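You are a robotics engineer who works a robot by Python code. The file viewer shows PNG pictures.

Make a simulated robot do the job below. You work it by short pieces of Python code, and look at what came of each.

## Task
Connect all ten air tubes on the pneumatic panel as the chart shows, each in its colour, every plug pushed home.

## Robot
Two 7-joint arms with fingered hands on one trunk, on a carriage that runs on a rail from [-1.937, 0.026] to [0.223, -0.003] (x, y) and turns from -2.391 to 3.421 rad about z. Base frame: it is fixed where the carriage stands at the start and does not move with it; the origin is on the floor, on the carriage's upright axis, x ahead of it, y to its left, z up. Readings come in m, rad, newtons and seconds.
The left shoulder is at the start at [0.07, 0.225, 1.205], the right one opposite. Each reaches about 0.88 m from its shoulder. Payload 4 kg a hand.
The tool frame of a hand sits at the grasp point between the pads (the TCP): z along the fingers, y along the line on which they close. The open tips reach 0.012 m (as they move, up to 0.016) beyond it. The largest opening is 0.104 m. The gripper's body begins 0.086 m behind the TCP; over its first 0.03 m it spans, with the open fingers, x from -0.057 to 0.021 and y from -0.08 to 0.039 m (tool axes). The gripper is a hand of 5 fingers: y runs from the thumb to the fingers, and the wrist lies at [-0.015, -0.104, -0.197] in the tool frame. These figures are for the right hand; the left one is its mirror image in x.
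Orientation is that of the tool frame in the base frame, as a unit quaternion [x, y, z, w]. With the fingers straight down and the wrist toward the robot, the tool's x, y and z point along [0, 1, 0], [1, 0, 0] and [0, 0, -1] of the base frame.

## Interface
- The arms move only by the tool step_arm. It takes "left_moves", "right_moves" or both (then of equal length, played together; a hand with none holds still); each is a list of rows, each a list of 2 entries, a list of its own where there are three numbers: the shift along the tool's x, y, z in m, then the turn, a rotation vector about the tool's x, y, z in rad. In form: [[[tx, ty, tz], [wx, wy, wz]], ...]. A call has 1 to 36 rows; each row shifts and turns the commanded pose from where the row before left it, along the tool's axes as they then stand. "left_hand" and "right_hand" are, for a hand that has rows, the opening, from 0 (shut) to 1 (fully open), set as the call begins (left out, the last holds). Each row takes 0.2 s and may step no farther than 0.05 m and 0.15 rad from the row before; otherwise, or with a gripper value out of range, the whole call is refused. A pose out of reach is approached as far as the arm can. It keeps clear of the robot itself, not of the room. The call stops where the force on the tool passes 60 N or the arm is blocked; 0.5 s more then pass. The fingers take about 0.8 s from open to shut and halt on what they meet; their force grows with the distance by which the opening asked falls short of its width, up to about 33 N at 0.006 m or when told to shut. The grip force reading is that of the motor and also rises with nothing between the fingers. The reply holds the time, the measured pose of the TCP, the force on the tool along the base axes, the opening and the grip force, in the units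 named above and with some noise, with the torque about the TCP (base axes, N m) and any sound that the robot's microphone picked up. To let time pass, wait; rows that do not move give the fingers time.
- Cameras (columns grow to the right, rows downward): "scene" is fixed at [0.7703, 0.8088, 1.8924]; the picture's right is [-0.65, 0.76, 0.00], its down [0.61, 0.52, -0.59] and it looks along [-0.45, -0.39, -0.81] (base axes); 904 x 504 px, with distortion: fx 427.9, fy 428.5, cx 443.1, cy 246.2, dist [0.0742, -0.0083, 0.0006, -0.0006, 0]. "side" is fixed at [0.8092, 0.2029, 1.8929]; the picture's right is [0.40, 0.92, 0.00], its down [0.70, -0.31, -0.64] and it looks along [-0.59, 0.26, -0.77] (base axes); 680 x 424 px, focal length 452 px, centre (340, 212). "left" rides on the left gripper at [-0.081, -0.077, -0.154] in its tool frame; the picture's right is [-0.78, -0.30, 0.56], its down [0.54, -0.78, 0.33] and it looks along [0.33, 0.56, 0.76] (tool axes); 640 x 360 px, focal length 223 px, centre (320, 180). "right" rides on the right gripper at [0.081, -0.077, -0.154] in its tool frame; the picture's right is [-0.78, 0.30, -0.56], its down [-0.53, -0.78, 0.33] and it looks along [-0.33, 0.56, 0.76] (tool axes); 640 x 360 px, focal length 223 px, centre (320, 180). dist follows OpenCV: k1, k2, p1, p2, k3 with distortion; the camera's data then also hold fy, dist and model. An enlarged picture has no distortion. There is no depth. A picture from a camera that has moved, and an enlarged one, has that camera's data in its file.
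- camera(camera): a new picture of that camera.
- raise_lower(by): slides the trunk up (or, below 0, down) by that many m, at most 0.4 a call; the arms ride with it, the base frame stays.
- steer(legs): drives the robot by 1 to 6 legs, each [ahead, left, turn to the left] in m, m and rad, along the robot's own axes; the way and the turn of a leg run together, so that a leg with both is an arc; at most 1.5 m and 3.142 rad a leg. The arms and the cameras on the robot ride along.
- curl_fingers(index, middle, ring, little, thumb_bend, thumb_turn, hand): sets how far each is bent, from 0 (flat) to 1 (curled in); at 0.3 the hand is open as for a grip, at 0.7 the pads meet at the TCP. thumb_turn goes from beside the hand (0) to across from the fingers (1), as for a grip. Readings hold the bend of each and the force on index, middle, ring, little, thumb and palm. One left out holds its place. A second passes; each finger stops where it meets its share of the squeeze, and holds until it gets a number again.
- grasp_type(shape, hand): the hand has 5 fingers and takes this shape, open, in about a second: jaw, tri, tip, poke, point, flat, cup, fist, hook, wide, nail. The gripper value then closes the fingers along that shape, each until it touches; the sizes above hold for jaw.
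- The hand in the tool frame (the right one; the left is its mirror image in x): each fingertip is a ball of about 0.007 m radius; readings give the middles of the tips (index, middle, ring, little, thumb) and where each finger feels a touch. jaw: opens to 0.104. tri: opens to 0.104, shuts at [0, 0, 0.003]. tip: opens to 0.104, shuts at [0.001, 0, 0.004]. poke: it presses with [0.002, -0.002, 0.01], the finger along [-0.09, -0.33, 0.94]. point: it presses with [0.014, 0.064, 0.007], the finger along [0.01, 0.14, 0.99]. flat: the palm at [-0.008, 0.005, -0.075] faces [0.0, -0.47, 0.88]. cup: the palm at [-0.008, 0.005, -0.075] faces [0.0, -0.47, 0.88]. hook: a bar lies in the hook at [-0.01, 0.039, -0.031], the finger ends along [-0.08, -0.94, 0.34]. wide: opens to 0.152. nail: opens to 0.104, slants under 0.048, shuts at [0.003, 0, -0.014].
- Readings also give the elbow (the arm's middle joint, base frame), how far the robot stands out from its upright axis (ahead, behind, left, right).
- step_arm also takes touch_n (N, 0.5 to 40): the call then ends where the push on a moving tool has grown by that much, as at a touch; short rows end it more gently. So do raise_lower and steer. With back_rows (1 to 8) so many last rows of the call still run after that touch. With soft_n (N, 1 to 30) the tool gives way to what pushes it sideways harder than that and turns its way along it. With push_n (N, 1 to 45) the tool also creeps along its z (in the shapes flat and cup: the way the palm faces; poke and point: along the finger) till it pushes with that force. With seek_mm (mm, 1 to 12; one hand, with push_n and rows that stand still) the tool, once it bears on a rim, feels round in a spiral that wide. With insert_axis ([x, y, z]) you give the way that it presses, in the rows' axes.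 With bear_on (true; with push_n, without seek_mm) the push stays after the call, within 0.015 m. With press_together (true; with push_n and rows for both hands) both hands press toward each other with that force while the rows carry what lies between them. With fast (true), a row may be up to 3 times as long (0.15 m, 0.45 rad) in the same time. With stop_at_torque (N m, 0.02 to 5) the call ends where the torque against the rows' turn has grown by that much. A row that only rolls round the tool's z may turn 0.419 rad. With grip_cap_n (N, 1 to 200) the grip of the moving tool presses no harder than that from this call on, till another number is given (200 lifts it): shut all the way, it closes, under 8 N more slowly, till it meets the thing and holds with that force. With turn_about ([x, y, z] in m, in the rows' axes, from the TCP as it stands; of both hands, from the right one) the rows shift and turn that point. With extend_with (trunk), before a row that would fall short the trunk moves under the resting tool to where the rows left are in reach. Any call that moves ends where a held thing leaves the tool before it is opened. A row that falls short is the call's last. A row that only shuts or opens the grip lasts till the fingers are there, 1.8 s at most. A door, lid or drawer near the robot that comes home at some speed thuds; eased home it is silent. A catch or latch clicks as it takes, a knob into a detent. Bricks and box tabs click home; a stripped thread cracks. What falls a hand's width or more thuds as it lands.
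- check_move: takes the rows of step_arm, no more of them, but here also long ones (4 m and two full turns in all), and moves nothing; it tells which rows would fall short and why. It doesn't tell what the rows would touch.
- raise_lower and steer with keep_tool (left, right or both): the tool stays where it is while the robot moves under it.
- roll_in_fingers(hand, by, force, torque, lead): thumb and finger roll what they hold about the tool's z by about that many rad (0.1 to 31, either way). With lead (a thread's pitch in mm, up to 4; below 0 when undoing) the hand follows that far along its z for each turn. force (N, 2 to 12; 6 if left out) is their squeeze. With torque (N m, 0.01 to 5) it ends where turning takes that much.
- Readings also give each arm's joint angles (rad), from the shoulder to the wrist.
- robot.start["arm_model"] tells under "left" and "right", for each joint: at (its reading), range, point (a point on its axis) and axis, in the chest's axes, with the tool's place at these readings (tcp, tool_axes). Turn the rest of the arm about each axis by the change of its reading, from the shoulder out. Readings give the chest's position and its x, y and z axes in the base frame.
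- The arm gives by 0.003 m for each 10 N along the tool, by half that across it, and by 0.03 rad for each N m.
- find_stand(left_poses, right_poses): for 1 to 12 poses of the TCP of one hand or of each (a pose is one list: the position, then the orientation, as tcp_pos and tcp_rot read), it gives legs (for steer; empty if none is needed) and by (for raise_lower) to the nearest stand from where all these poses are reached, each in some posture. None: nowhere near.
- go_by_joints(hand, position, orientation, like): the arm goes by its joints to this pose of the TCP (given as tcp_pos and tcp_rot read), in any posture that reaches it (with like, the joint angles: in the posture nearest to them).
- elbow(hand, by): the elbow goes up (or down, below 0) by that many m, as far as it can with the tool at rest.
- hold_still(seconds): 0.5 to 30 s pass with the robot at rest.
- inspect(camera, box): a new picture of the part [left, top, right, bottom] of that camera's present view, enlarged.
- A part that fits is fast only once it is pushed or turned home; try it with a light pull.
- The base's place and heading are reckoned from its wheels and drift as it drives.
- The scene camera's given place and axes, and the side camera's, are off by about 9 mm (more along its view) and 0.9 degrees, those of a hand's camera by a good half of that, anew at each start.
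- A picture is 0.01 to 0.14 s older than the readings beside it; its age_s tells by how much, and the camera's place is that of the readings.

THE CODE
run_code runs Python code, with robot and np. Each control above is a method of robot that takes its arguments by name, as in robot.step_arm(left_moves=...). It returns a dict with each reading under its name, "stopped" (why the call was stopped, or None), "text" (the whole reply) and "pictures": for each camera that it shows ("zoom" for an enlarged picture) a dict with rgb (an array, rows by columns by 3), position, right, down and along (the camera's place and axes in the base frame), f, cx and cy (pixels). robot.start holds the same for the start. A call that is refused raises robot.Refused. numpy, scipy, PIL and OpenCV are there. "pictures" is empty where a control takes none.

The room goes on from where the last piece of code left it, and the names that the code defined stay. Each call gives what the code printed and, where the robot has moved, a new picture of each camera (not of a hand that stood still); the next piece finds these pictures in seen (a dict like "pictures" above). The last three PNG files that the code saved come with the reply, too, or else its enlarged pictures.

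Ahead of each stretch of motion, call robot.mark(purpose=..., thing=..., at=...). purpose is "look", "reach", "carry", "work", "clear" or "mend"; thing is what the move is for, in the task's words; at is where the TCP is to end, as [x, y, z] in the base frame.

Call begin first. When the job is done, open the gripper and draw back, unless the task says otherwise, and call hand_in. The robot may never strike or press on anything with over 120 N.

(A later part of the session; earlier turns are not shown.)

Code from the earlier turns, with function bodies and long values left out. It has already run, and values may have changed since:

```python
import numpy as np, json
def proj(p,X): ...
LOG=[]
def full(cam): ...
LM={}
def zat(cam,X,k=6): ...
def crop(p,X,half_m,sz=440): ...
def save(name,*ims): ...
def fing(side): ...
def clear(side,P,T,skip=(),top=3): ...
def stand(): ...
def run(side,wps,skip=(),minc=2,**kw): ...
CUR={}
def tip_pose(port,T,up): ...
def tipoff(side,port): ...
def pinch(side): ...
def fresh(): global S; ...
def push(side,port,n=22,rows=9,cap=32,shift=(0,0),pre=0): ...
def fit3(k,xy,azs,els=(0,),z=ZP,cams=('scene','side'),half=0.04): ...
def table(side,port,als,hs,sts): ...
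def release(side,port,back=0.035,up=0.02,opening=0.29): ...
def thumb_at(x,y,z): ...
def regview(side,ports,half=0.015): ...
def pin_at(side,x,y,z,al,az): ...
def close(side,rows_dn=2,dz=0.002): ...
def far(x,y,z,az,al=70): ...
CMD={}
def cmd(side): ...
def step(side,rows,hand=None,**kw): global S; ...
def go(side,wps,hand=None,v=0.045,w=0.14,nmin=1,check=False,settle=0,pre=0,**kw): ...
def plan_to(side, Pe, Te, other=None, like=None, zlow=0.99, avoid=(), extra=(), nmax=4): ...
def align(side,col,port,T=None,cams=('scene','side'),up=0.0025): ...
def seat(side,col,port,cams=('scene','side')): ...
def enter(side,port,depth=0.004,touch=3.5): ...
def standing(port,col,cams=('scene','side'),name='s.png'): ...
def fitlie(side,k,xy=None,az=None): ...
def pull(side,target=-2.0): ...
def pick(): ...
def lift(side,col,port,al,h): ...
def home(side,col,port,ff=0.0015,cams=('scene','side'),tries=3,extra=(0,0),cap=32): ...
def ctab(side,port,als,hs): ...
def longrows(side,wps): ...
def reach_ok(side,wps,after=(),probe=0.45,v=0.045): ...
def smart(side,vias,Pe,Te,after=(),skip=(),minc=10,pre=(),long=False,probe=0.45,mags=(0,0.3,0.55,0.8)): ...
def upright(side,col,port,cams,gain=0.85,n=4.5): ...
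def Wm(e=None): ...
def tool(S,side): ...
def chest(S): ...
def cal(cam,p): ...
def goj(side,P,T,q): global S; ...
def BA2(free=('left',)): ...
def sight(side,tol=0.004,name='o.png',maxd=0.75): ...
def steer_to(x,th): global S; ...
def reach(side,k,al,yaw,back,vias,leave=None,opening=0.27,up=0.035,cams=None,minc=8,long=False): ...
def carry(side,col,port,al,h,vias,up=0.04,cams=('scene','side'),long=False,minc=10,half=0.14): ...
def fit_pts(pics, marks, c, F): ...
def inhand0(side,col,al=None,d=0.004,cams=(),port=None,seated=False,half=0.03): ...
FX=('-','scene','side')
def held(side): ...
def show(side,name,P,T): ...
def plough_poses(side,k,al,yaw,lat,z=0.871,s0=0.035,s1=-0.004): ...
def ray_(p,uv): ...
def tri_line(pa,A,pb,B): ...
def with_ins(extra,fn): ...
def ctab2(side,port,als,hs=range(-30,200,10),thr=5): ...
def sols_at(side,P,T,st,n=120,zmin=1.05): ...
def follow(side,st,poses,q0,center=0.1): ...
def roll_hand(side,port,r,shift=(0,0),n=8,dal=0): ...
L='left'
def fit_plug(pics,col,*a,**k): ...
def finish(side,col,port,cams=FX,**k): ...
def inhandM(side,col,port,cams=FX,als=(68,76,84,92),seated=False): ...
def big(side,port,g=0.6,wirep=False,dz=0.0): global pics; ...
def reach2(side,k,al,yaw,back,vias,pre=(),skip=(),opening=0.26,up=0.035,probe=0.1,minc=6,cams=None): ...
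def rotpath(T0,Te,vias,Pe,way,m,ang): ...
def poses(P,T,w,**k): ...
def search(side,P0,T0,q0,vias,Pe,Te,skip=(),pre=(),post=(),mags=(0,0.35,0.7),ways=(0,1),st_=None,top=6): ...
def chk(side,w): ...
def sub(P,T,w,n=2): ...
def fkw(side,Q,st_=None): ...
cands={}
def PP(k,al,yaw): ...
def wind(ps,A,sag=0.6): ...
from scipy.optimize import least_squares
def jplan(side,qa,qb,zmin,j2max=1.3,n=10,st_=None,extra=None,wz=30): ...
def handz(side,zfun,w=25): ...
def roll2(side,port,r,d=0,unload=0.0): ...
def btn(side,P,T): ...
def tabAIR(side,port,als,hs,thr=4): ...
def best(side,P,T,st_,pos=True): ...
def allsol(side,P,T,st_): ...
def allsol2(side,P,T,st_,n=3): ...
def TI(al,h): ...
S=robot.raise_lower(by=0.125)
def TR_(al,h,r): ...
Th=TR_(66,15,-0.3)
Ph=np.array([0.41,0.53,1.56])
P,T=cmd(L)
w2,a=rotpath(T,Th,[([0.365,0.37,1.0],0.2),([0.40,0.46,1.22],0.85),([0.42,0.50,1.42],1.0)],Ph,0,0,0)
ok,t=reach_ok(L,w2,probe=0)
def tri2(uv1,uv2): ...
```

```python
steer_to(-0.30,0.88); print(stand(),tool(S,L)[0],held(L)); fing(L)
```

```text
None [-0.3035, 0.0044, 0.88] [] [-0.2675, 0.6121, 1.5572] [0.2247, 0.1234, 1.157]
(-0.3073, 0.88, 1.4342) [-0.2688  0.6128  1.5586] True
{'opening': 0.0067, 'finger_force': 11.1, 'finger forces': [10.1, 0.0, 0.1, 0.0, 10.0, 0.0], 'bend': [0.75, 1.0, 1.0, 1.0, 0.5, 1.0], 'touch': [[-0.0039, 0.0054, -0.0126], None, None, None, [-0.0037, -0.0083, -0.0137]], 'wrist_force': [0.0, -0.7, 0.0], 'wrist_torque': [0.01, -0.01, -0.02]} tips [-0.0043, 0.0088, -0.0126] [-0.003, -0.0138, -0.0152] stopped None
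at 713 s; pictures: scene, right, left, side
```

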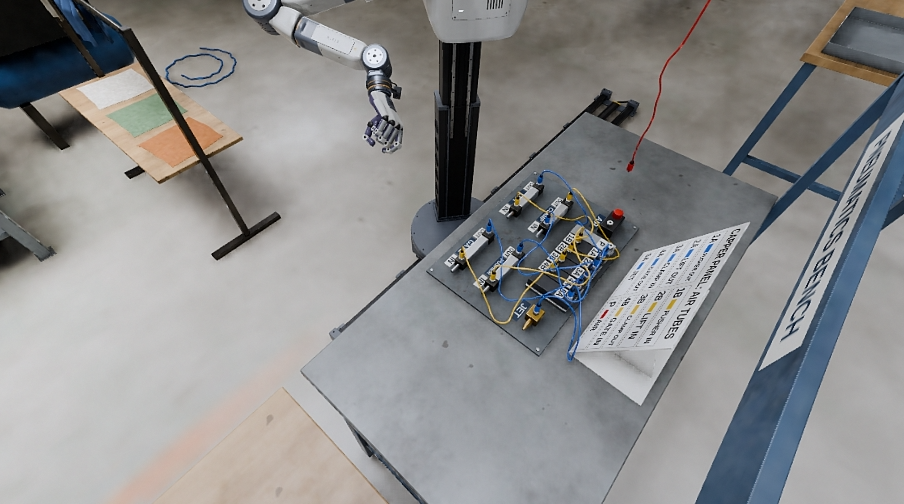

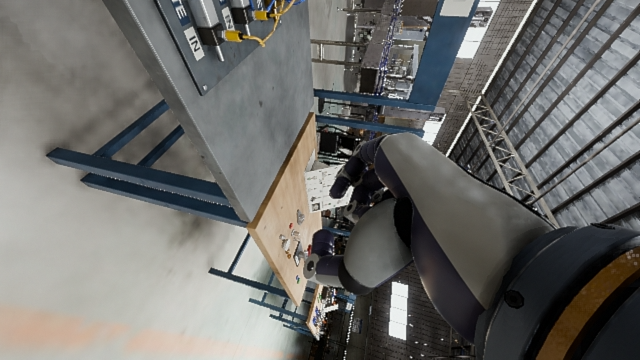

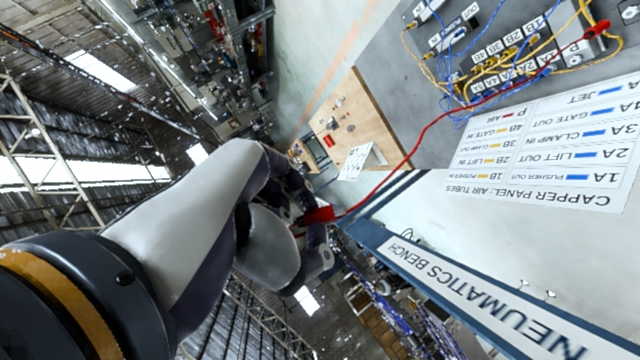

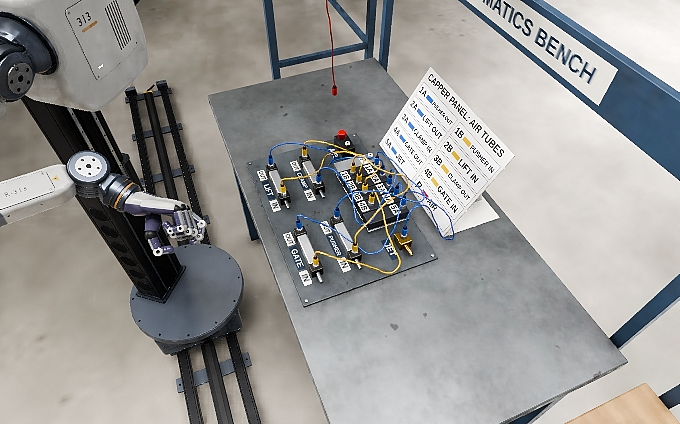

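```python
pa=cal('scene',full('scene'))
def floorpt(uv,z=0.0): return least_squares(lambda X:proj(pa,np.r_[X,z][None])[0]-uv,np.zeros(2)).x.round(2)
print(floorpt(np.array([724,172.])),floorpt(np.array([800,55.]),0.9),tri2(np.array([630,167.]),np.array([335,91.]))[0])
st=stand(); P,T=cmd(L); q0=np.array(S['left_joint angles']); print(q0)
Te=TR_(67,20,0.08); Pe=tip_pose('P',Te,0.012)[0]; Peh=Pe+[-0.006,0.012,0.03+0.14]
print(clear(L,*tip_pose('P',Te,-0.010),('P',),4))
for nm,(xb,yb,hb) in {'s':(-0.49,0.45,45),'m':(-0.49,0.50,40),'n':(-0.48,0.54,35)}.items():
    w=[(np.array([xb+0.05,yb+0.04,1.47]),TR_(66,hb,-0.3)),(np.array([xb,yb,1.345]),TR_(66,hb,-0.3)),(np.array([xb+0.04,0.62,1.22]),TR_(66,24,-0.25)),(np.array([-0.28,0.71,1.17]),TR_(66,16,-0.1)),(Peh,Te)]
    ps=poses(P,T,w); o=follow(L,st,ps,q0)
    print(nm,len(ps),[round(x[2],2) for x in o[::2]],max(x[3] for x in o).round(3),o[-1][0].round(1),reach_ok(L,w,probe=0.2)); cands[nm]=w
    print(wind(ps[8:],np.array([xb+0.03,yb+0.02,0.87])))
```

```text
[-1.91  0.86] [-1.53  0.81] [-0.2303  0.6365  1.094 ]
[ 1.941  1.449 -1.173  1.852 -1.037  1.243  1.379]
[(22, 'thumb', 'manifold'), (24, 'idx', 'A1*'), (26, 'idx', 'manifold'), (28, 'cam', 'plate')]
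s 25 [np.float64(0.62), np.float64(0.45), np.float64(0.33), np.float64(0.23), np.float64(0.03), np.float64(0.03), np.float64(0.38), np.float64(0.69), np.float64(0.77), np.float64(0.7), np.float64(0.71), np.float64(0.76), np.float64(0.77)] 0.058 [ 1.   0.8 -1.1  0.8 -0.5  1.2  0.1] (True, 'every row is in reach')
160/25 160/24 156/19 151/14 153/8 156/2 162/-3 169/-9 174/-13
m 23 [np.float64(0.65), np.float64(0.55), np.float64(0.45), np.float64(0.24), np.float64(0.09), np.float64(0.34), np.float64(0.66), np.float64(0.78), np.float64(0.71), np.float64(0.71), np.float64(0.76), np.float64(0.77)] 0.0 [ 1.   0.8 -1.1  0.8 -0.5  1.2  0.1] (True, 'every row is in reach')
160/25 159/22 156/17 157/11 160/3 165/-2 172/-9 178/-13
n 21 [np.float64(0.67), np.float64(0.64), np.float64(0.51), np.float64(0.31), np.float64(0.31), np.float64(0.6), np.float64(0.82), np.float64(0.72), np.float64(0.71), np.float64(0.76), np.float64(0.77)] 0.0 [ 1.   0.8 -1.1  0.8 -0.5  1.2  0.1] (True, 'every row is in reach')
161/25 159/20 160/14 162/6 168/-1 175/-8 181/-12
at 715 s; pictures: scene, side
```

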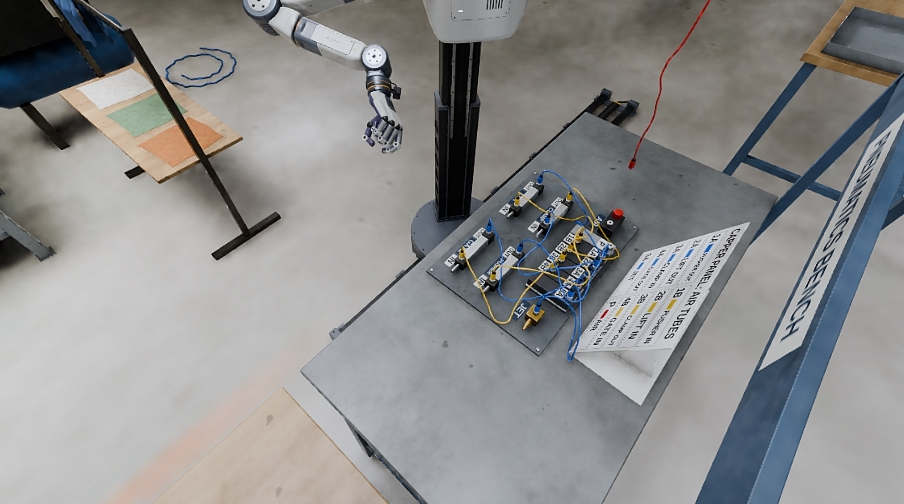

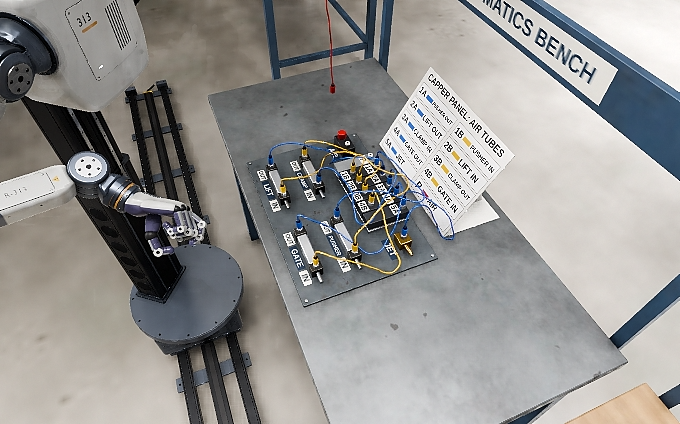

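```python
for hc in (-10,0,10):
    w=[(np.array([-0.44,0.52,1.47]),TR_(66,43,-0.3)),(np.array([-0.48,0.475,1.335]),TR_(66,42,-0.3)),(np.array([-0.44,0.60,1.24]),TR_(66,22,-0.3)),(np.array([-0.34,0.73,1.17]),TR_(66,hc,-0.3)),(np.array([-0.2,0.735,1.15]),TR_(66,hc+6,-0.2)),(Peh,Te)]
    ps=poses(P,T,w); o=follow(L,st,ps,q0); ok=reach_ok(L,w,probe=0.2)
    print(hc,len(ps),[float(round(x[2],2)) for x in o[::2]],ok,min(clear(L,p_,t_,(),1)[0] for p_,t_ in ps)); cands[hc]=w
    print(wind(ps[8:],np.array([-0.44,0.50,0.87]),sag=0.3),[float(np.linalg.norm(p_-[-0.44,0.50,0.87]).round(2)) for p_,_ in ps[8::2]])
```

```text
-10 26 [0.64, 0.51, 0.4, 0.24, 0.03, 0.18, 0.55, 0.63, 0.22, 0.11, 0.18, 0.41, 0.72] (True, 'every row is in reach') (124, 'wrist', 'chart')
159/26 158/24 152/17 143/12 134/9 134/4 140/-5 153/-13 170/-19 [0.48, 0.42, 0.39, 0.38, 0.39, 0.4, 0.43, 0.46, 0.48]
0 25 [0.64, 0.51, 0.4, 0.24, 0.03, 0.17, 0.54, 0.71, 0.4, 0.38, 0.5, 0.65, 0.77] (True, 'every row is in reach') (131, 'wrist', 'chart')
159/26 158/24 152/18 144/12 136/6 138/0 145/-8 160/-16 173/-20 [0.48, 0.42, 0.39, 0.38, 0.39, 0.4, 0.43, 0.46, 0.48]
10 24 [0.64, 0.51, 0.4, 0.22, 0.03, 0.22, 0.59, 0.75, 0.56, 0.65, 0.78, 0.78] (True, 'every row is in reach') (131, 'wrist', 'chart')
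159/27 157/24 151/17 144/9 138/2 144/-5 153/-13 170/-19 [0.47, 0.42, 0.38, 0.38, 0.39, 0.4, 0.44, 0.47]
at 715 s; pictures: scene, side
```

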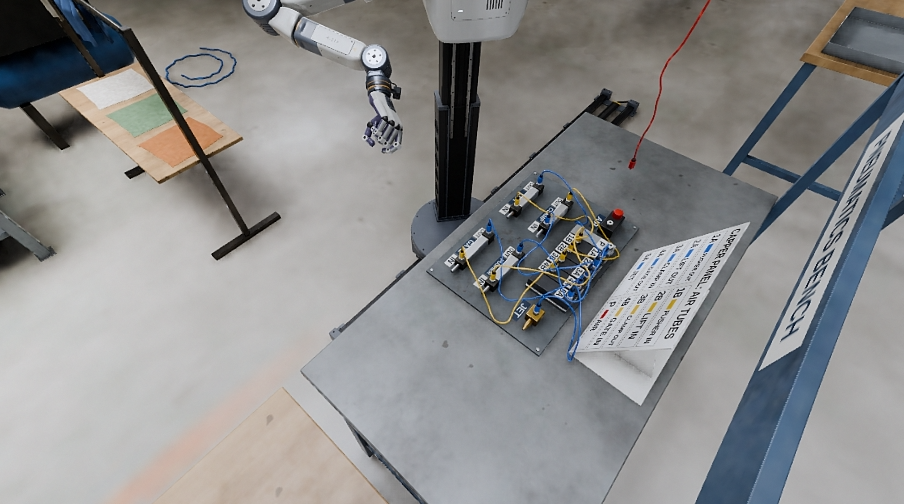

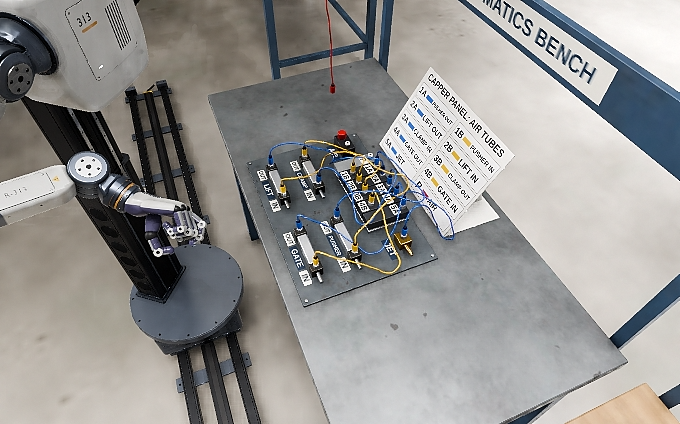

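```python
w=[(np.array([-0.43,0.525,1.47]),TR_(66,43,-0.3)),(np.array([-0.47,0.49,1.335]),TR_(66,42,-0.3)),(np.array([-0.44,0.60,1.24]),TR_(66,22,-0.3)),(np.array([-0.34,0.73,1.165]),TR_(66,0,-0.3)),(np.array([-0.2,0.735,1.14]),TR_(66,6,-0.2)),(Peh,Te)]
ok,t=reach_ok(L,w,probe=0.2); print(t, go(L,w[:4],check=True,v=0.032))
if ok:
    go(L,w[:4],hand=0,grip_cap_n=24,v=0.032,settle=1); fing(L); print(held(L))
    X=np.array([-0.38,0.62,1.0]); save('t.png',*[crop(zat(k,X,2),X,0.25,800) for k in('scene','side')])
```

```text
every row is in reach (['every row is in reach'], 23)
go 24 rows; stopped None err mm [ 3.7 -0.7  1. ] deg [-0.2 -0.3 -0.1] F [-0.4, 0.1, -0.6] open 0.0062 q [ 1.57  1.12 -2.26  0.81 -0.08  1.6  -0.58] []
{'opening': 0.0062, 'finger_force': 10.5, 'finger forces': [10.7, 0.0, 0.1, 0.0, 10.7, 0.1], 'bend': [0.75, 1.0, 1.0, 1.0, 0.5, 1.0], 'touch': [[-0.0032, 0.0056, -0.0135], None, None, None, [-0.0041, -0.009, -0.0155]], 'wrist_force': [-0.4, 0.1, -0.6], 'wrist_torque': [0.0, 0.03, -0.01]} tips [-0.0033, 0.0091, -0.0131] [-0.0036, -0.014, -0.0154] stopped None
True
at 721 s; pictures: scene, left, side, t.png
```

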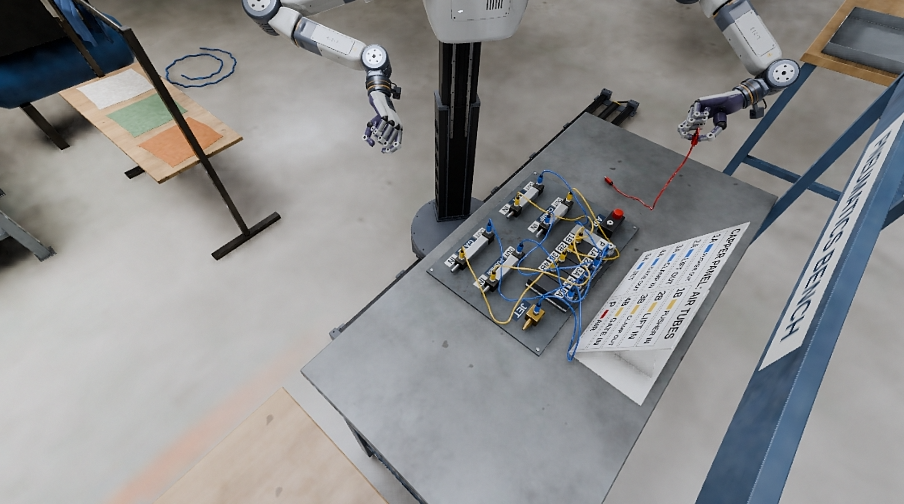

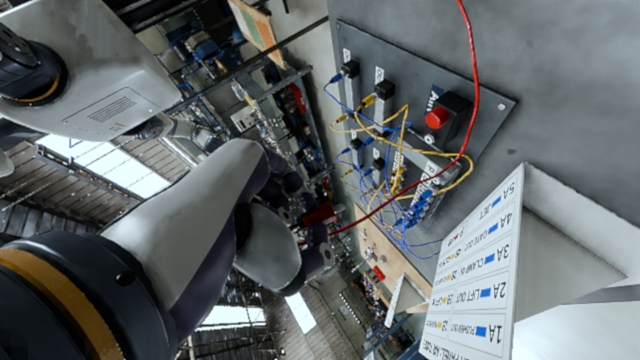

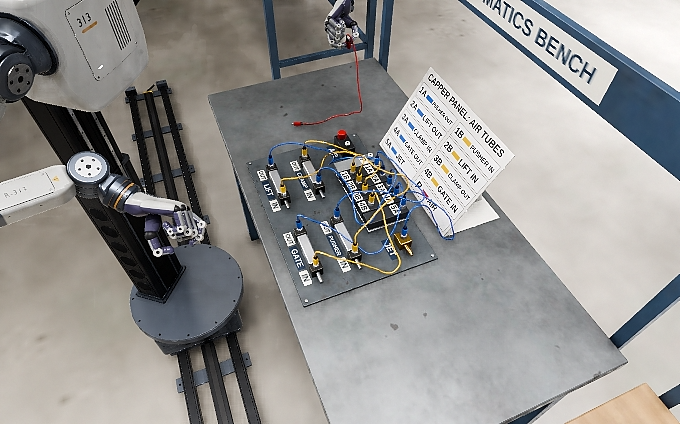

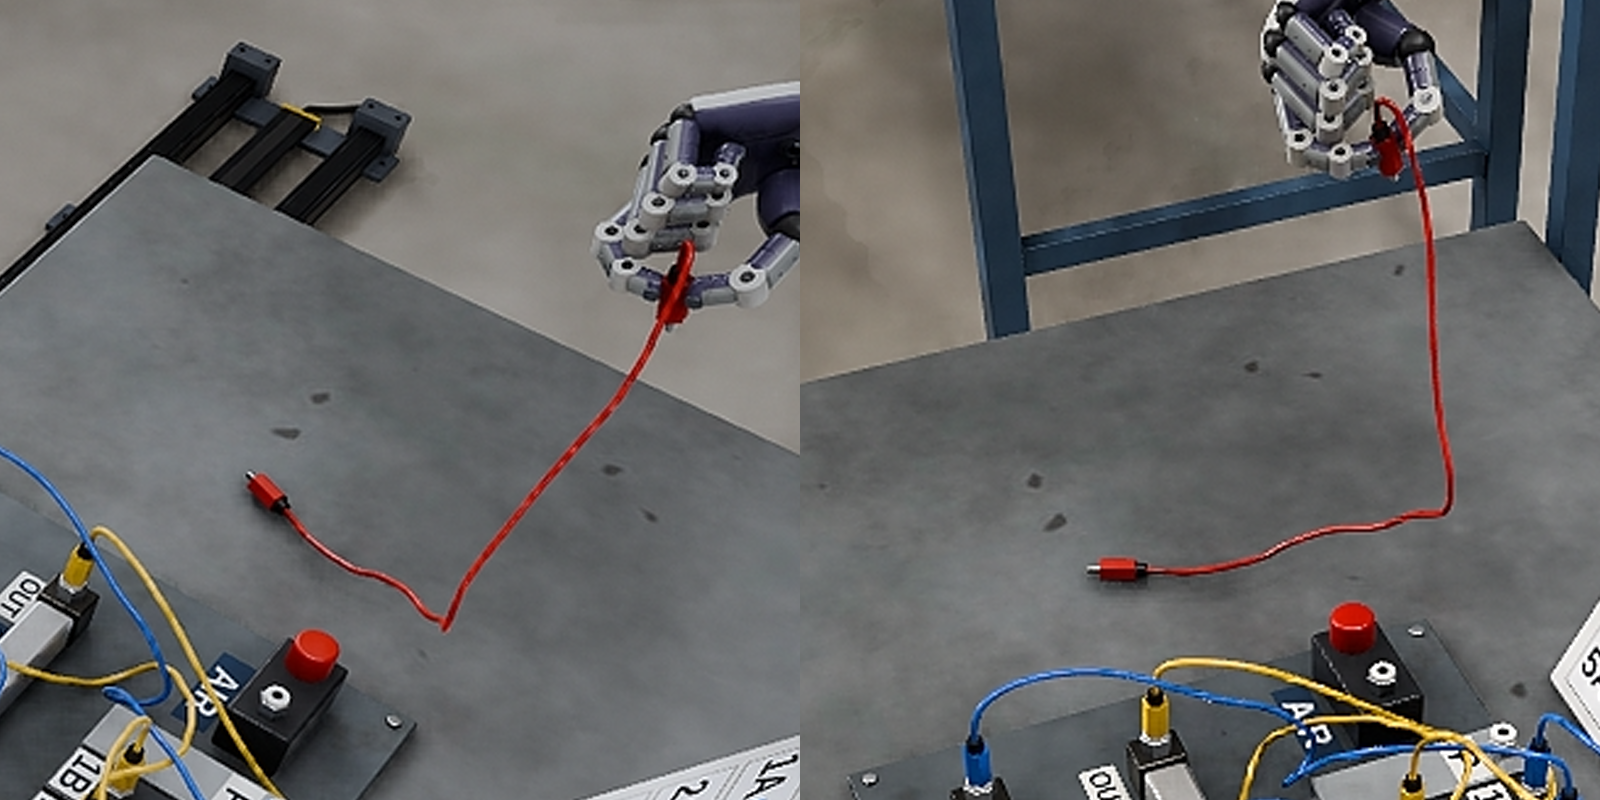

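```python
Te=TR_(67,16,0.08); Pe=tip_pose('P',Te,0.012)[0]; Peh=Pe+[0.0,0.004,0.155]; print(Peh,clear(L,*tip_pose('P',Te,-0.010),('P',),4))
w=[(np.array([-0.23,0.645,1.17]),TR_(66,8,-0.3)),(np.array([-0.075,0.605,1.125]),TR_(66,12,-0.25)),(Peh,Te)]
ok,t=reach_ok(L,w,probe=0.2); print(t)
if ok:
    run(L,w,hand=0,grip_cap_n=24,v=0.032,settle=1); fing(L); print(held(L))
    X=np.array([-0.2,0.63,1.0]); save('t.png',*[crop(zat(k,X,2),X,0.22,900) for k in('scene','side')])
```

```text
[-0.0939  0.7115  1.1175] [(22, 'thumb', 'manifold'), (25, 'idx', 'A1*'), (26, 'idx', 'manifold'), (29, 'cam', 'plate')]
every row is in reach
206:thumb/chart 213:thumb/chart 220:thumb/chart 228:thumb/chart 223:idx/CO* 211:idx/CO* 200:idx/CO* 182:idx/B1* 169:idx/B1* 163:idx/B1* 160:idx/B1* 157:idx/B1* 133:wrist/chart 117:wrist/chart
go 15 rows; stopped None err mm [ 1.2 -3.1 -0.6] deg [ 0.1 -0.  -0.1] F [-0.1, 1.1, -0.6] open 0.0062 q [ 1.26  0.74 -1.87  0.72  0.1   1.26 -0.14] []
{'opening': 0.0062, 'finger_force': 10.5, 'finger forces': [11.3, 0.0, 0.1, 0.0, 11.4, 0.0], 'bend': [0.75, 1.0, 1.0, 1.0, 0.5, 1.0], 'touch': [[-0.0046, 0.005, -0.0146], None, None, None, [-0.0036, -0.0092, -0.0149]], 'wrist_force': [-0.1, 1.1, -0.6], 'wrist_torque': [-0.02, -0.01, -0.02]} tips [-0.0037, 0.0093, -0.0136] [-0.0036, -0.013, -0.0151] stopped None
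True
at 725 s; pictures: scene, left, side, t.png
```

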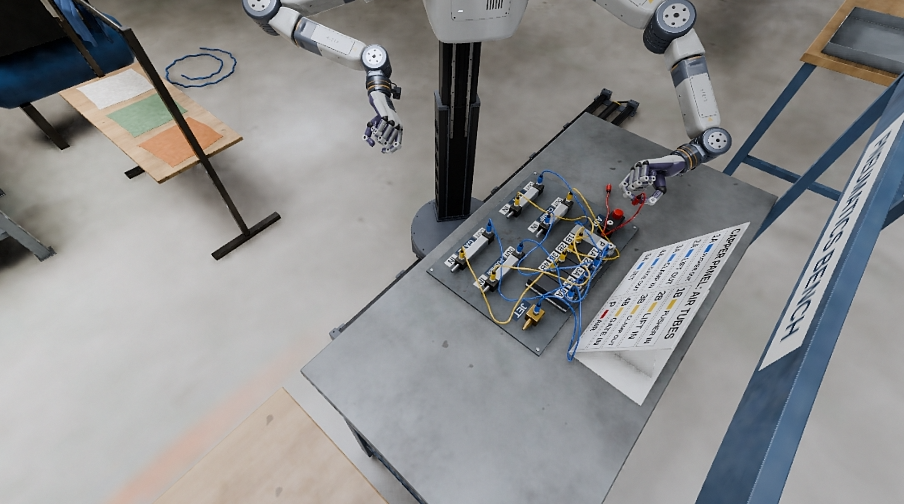

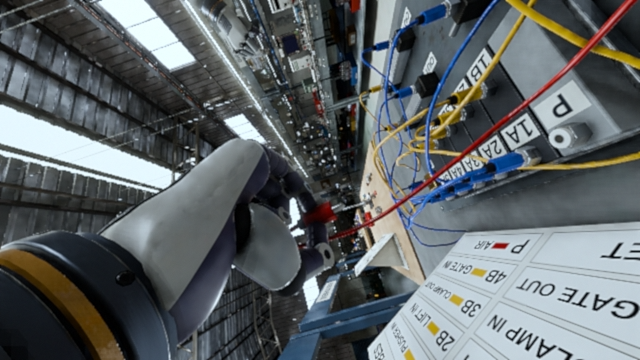

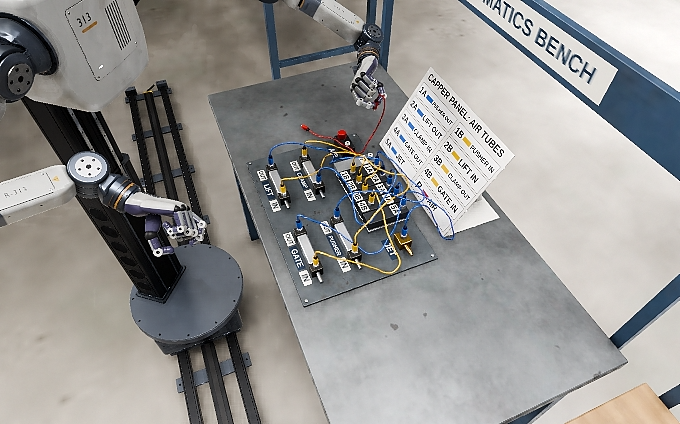

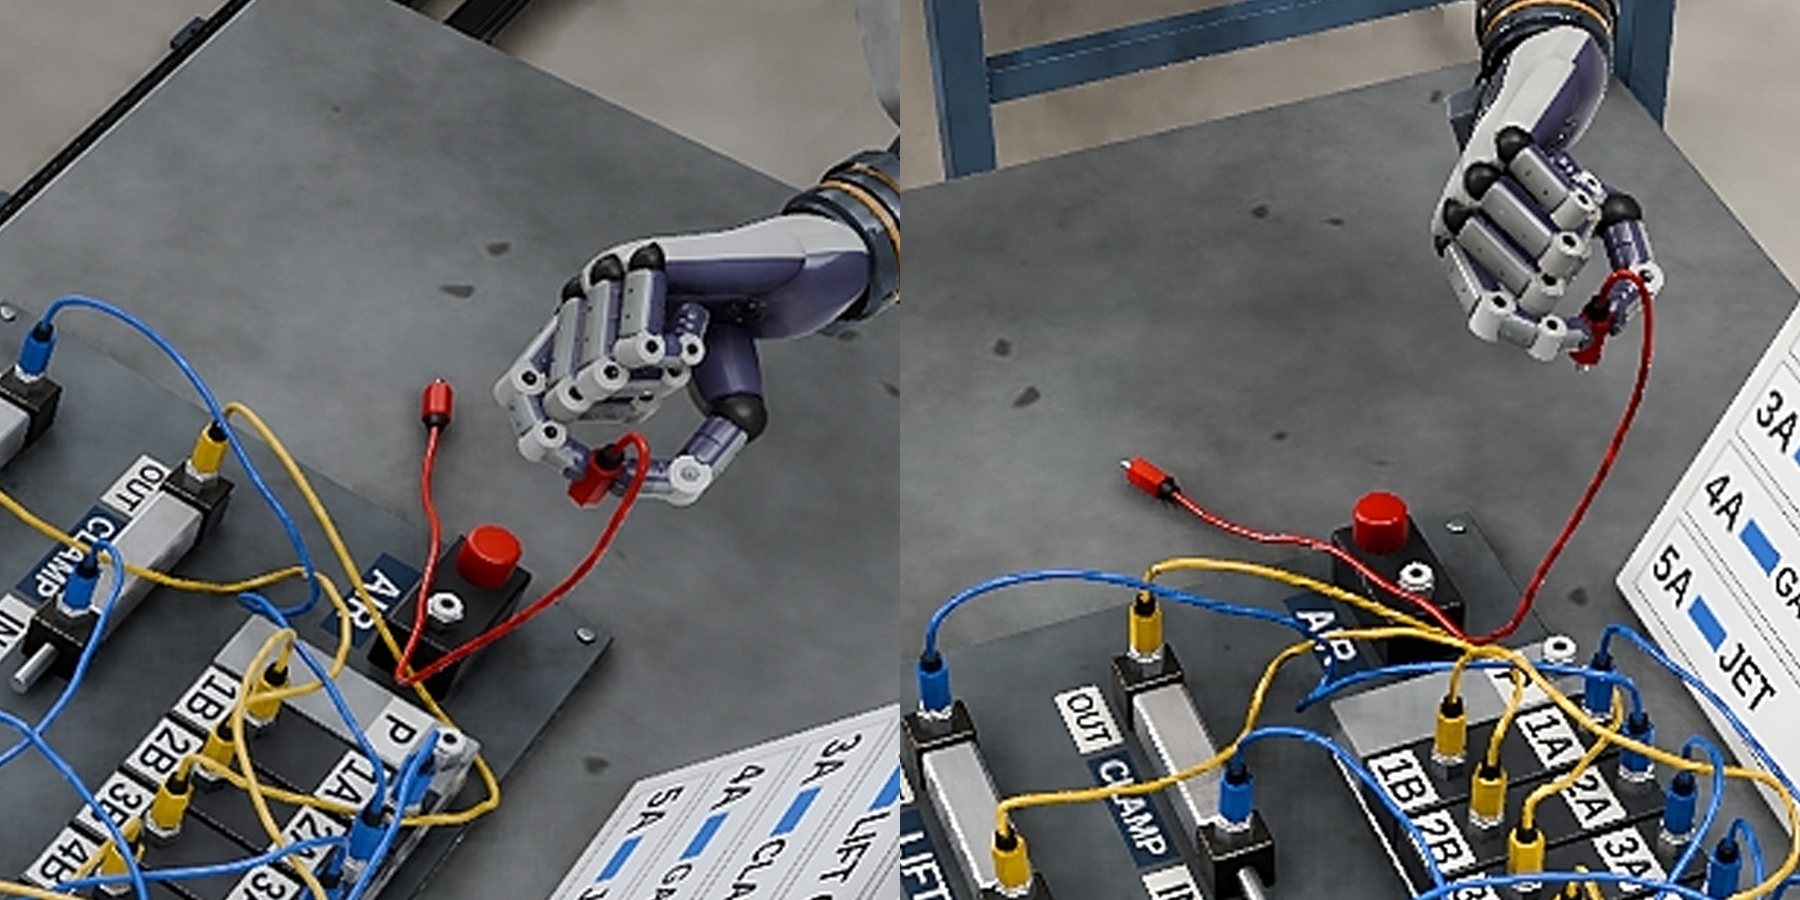

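```python
S=robot.raise_lower(by=-0.125); LOG.append(S); CMD.clear(); print(S['stopped'],S['left_wrist_force'],tool(S,L)[0]-Pe,held(L))
X=LM['P']+[-0.02,-0.03,0.03]; save('t.png',*[crop(zat(k,X,3),X,0.13,800) for k in('scene','side')])
inhandM(L,'R','P',cams=FX,als=(60,68,76,84))
```

```text
None [0.2, -0.2, 0.0] [0.0019 0.0035 0.0315] True
alpha 74 a_y -0.01 ahead 7.9 mm ct [-0.0109 -0.0008 -0.0109] axis [-0.1  -0.1  -0.99] {'n': 125, 'good': 62, 'cres': 0.1}
   centre [ 2.4  2.7 66.6] tip [ 0.3  0.5 44.8] pinch [ 2.1  4.5 74.4]
at 727 s; pictures: scene, right, left, side, t.png, p.png
```

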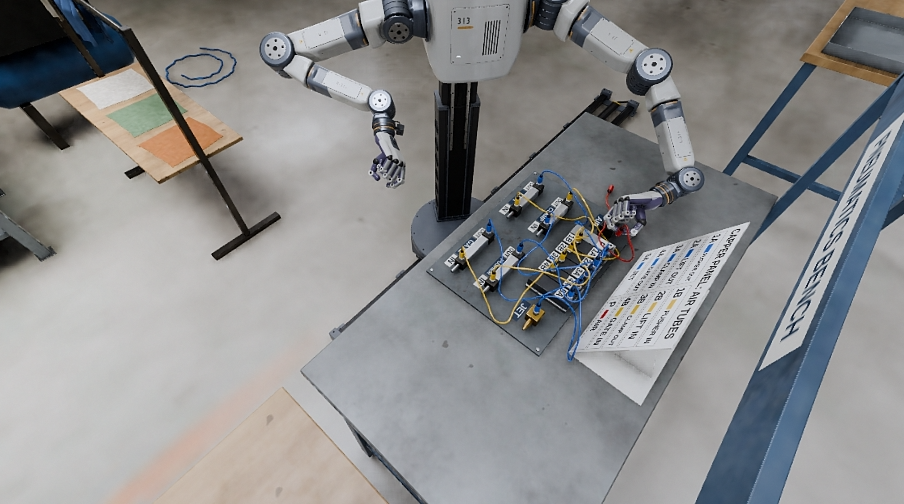

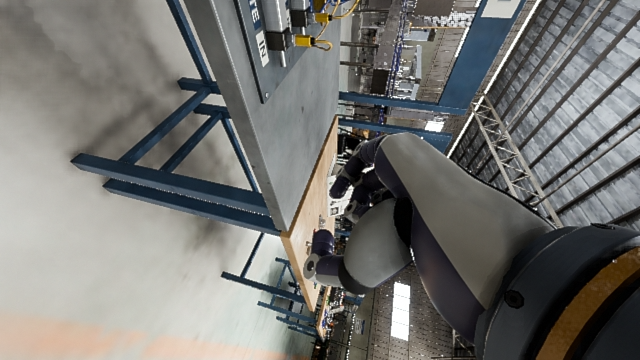

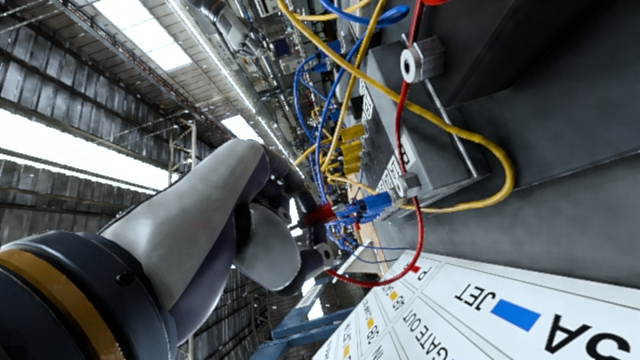

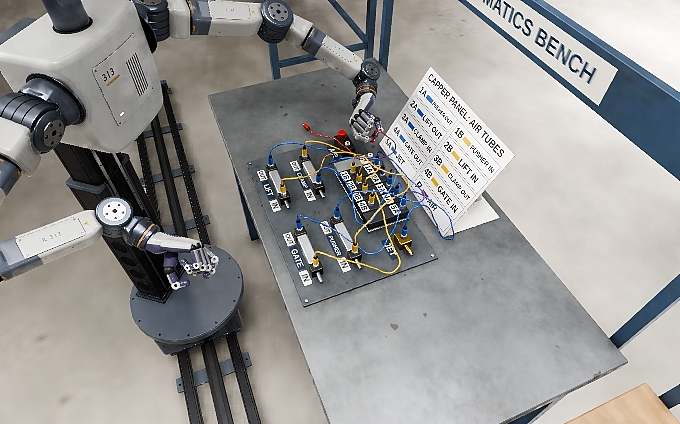

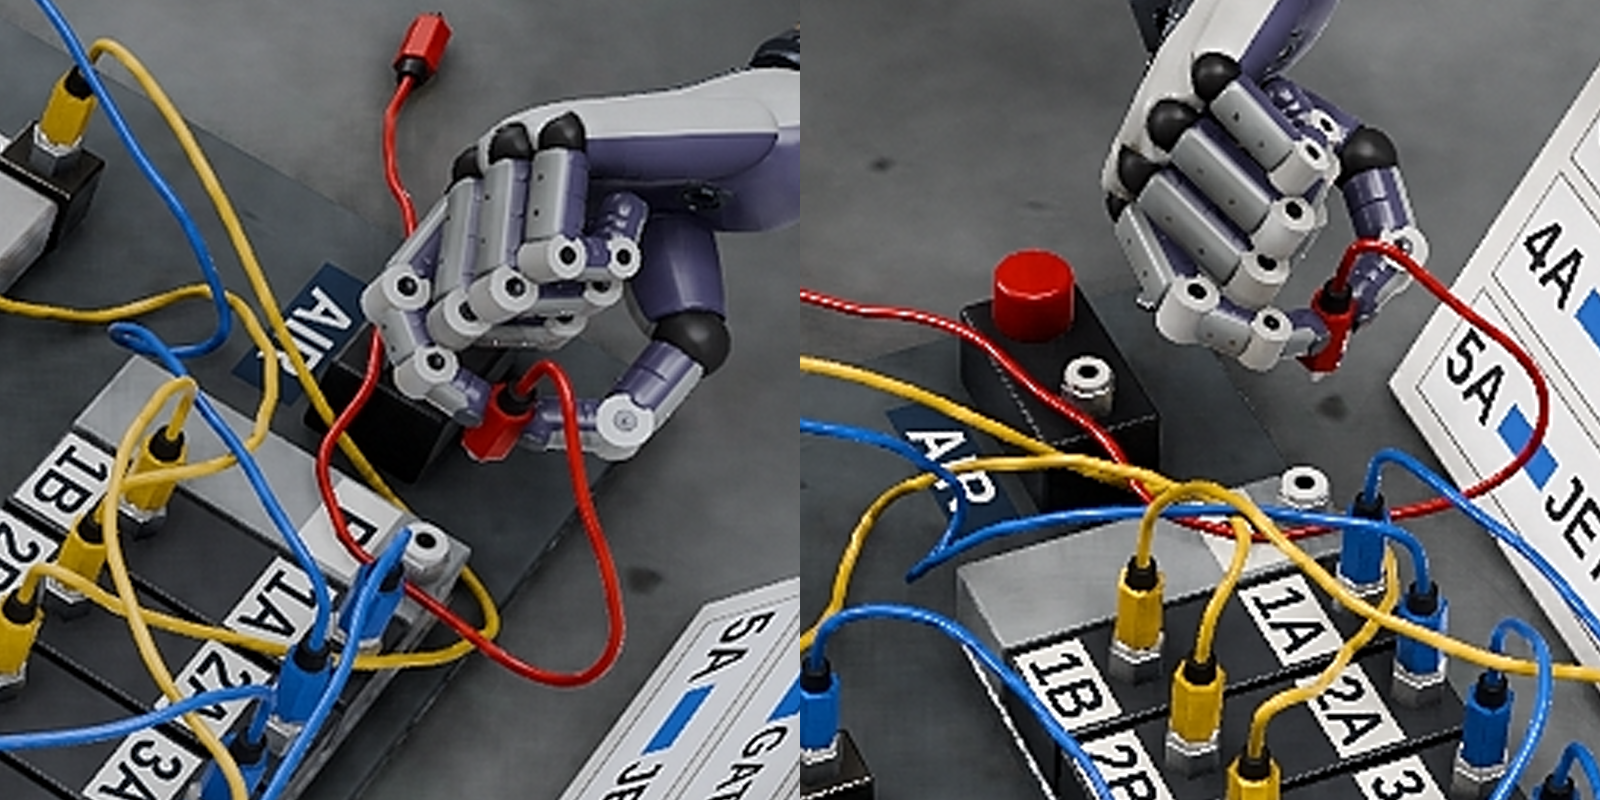

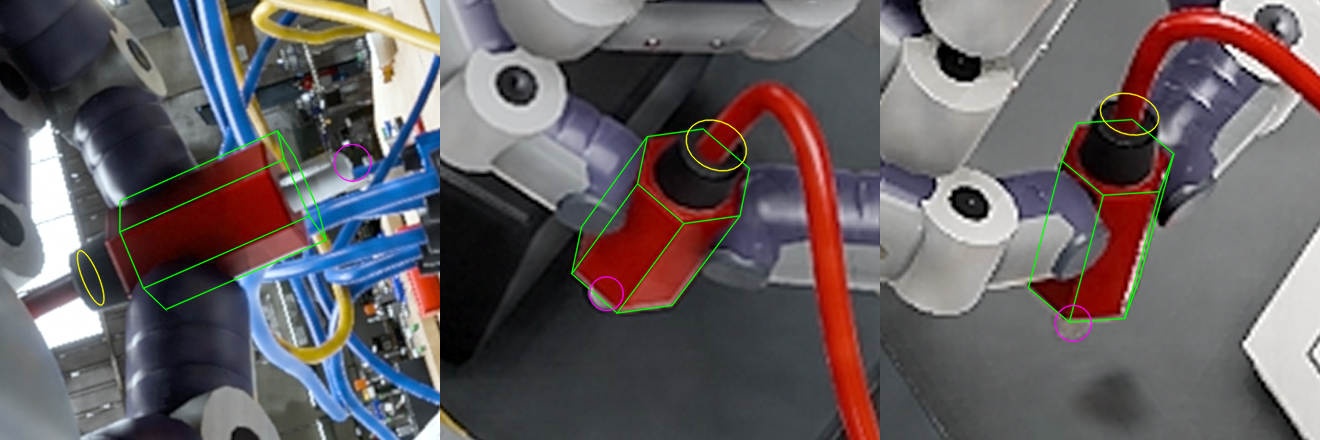

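```python
T=cmd(L)[1]; Pt,_=tip_pose('P',T,0.004)
run(L,[(Pt+[0,0,0.012],T),(Pt,T)],skip=('P',),v=0.014,settle=1); fing(L)
c,F=inhand0(L,'R',cams=FX,port='P')
X=LM['P']+[-0.02,-0.01,0.02]; save('t.png',*[crop(zat(k,X,3),X,0.11,700) for k in('scene','side')])
```

```text
38:idx/A1* 29:idx/A1* 24:idx/A1* 23:idx/A1*
go 5 rows; stopped None err mm [ 1.2 -2.2 -0.8] deg [ 0.  -0.1 -0.3] F [0.2, 1.2, -0.4] open 0.0062 q [ 1.18  0.65 -1.88  0.55  0.16  1.33 -0.21] []
{'opening': 0.0062, 'finger_force': 10.9, 'finger forces': [10.7, 0.1, 0.2, 0.0, 10.8, 0.0], 'bend': [0.75, 1.0, 1.0, 1.0, 0.5, 1.0], 'touch': [[-0.0044, 0.0052, -0.0133], None, None, None, [-0.003, -0.0087, -0.0152]], 'wrist_force': [0.2, 1.2, -0.4], 'wrist_torque': [-0.02, -0.02, 0.0]} tips [-0.0037, 0.0093, -0.0136] [-0.0033, -0.0134, -0.014] stopped None
alpha 76 a_y -0.02 ahead 7.5 mm ct [-0.0106 -0.0019 -0.0115] axis [-0.13 -0.09 -0.99] {'n': 123, 'good': 72, 'cres': -0.1}
   centre [ 2.6  1.  25.4] tip [-0.2 -1.   3.6] pinch [ 3.   1.8 32.8]
at 729 s; pictures: scene, left, side, p.png, t.png
```

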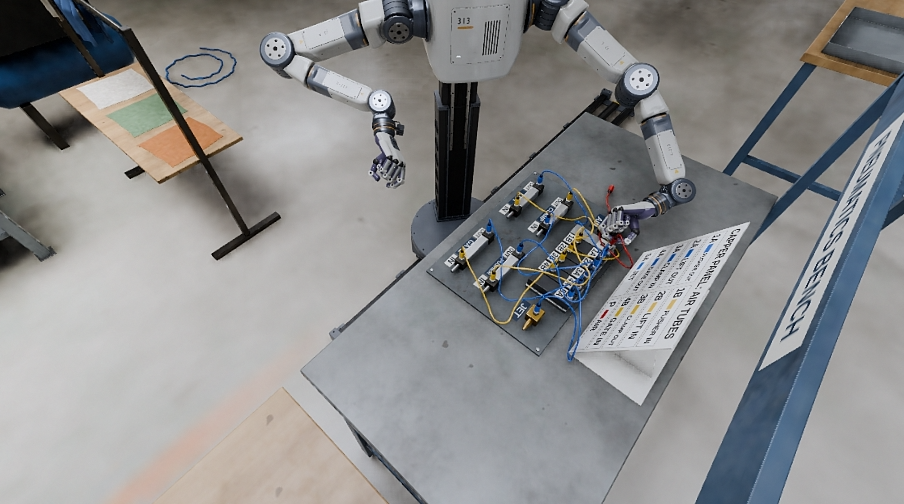

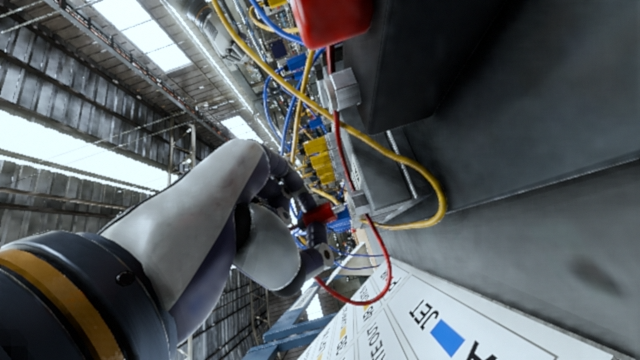

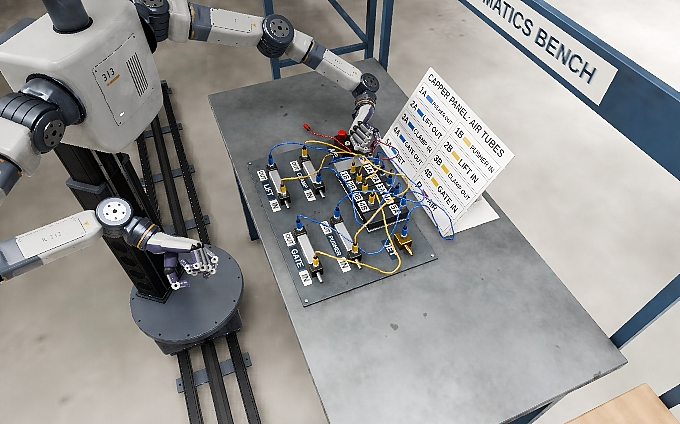

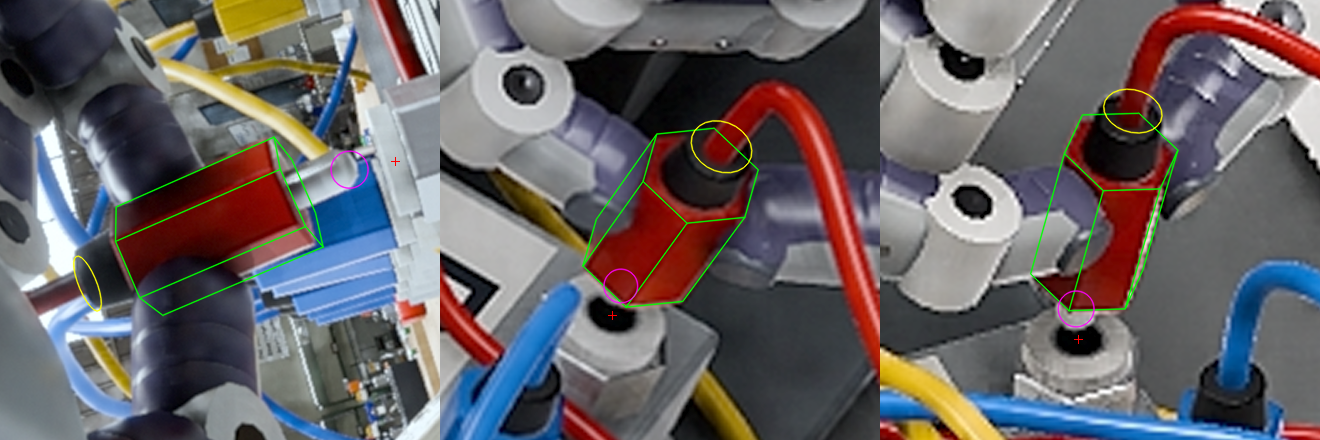

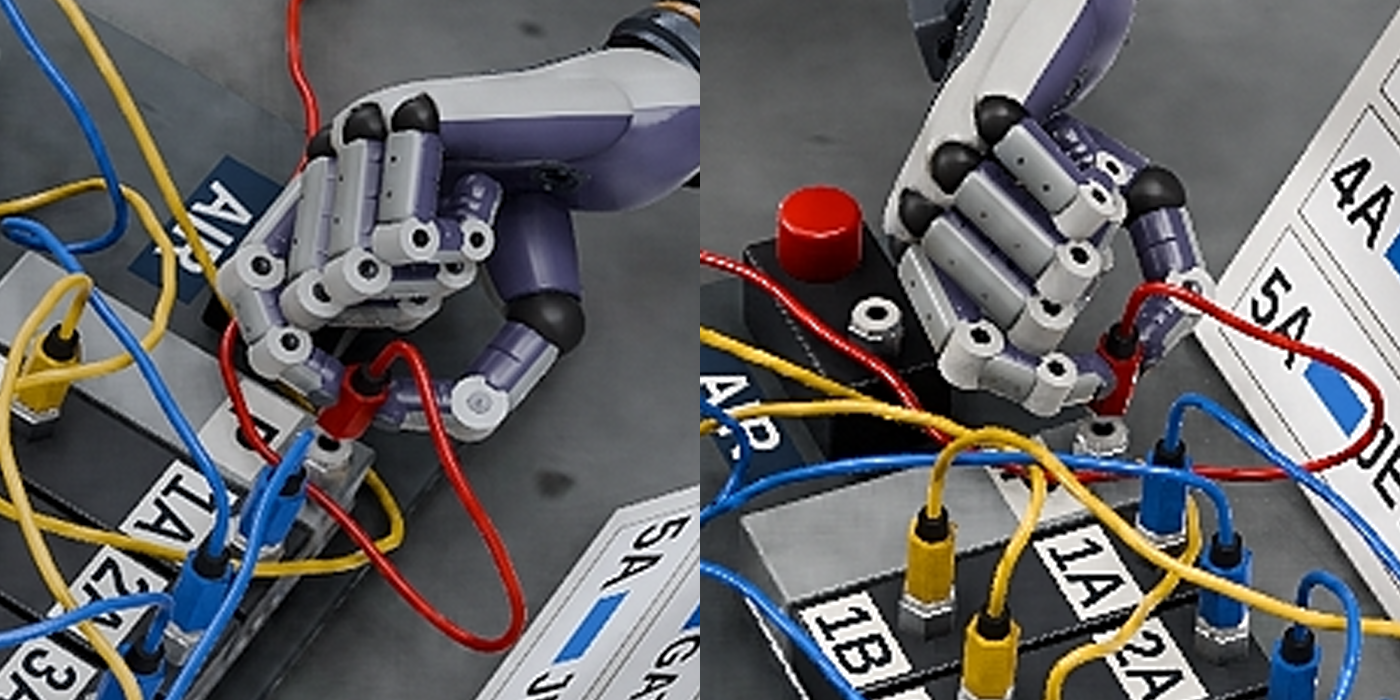

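```python
robot.mark(purpose='work',thing='red plug into port P',at=(tool(S,L)[0]-[0.003,0,0.013]).round(3).tolist())
enter(L,'P'); c,F=inhand0(L,'R',cams=FX,port='P'); t=tipoff(L,'P')
if t[2]<-0.0012 and np.hypot(*t[:2])<0.003:
    c,F=upright(L,'R','P',FX,gain=0.9,n=5); fing(L); print(clear(L,*tool(S,L),('P',),3))
```

```text
enter touch tip [ 0.6  0.9 -3.2] F [-0.1, -1.0, 0.5] [15.7, 0.0, 0.0, 0.1, 15.9, 0.0]
alpha 75 a_y -0.02 ahead 6.6 mm ct [-0.0101 -0.0013 -0.013 ] axis [-0.12 -0.09 -0.99] {'n': 117, 'good': 74, 'cres': 0.0}
   centre [ 2.5  2.1 19.6] tip [-0.   0.  -2.1] pinch [ 3.9  3.8 25.9]
upright [-3.  -2.5  0. ] None [2.5, 1.9, 3.9]
alpha 69 a_y -0.05 ahead 5.6 mm ct [-0.0079 -0.0006 -0.0115] axis [-0.03 -0.04 -1.  ] {'n': 118, 'good': 73, 'cres': 0.0}
   centre [ 0.5  0.9 19.4] tip [-0.1  0.  -2.5] pinch [-0.4  2.  25. ]
{'opening': 0.0058, 'finger_force': 24.5, 'finger forces': [21.1, 0.0, 0.0, 0.0, 22.3, 0.0], 'bend': [0.75, 1.0, 1.0, 1.0, 0.5, 1.0], 'touch': [[-0.0041, 0.0046, -0.0138], None, None, None, [-0.0045, -0.0077, -0.0134]], 'wrist_force': [2.5, 1.9, 3.9], 'wrist_torque': [0.03, 0.04, 0.0]} tips [-0.0037, 0.0093, -0.0136] [-0.0022, -0.0124, -0.0149] stopped None
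[(25, 'idx', 'A1*'), (26, 'thumb', 'manifold'), (29, 'idx', 'manifold')]
at 732 s; pictures: scene, left, side, p.png
```

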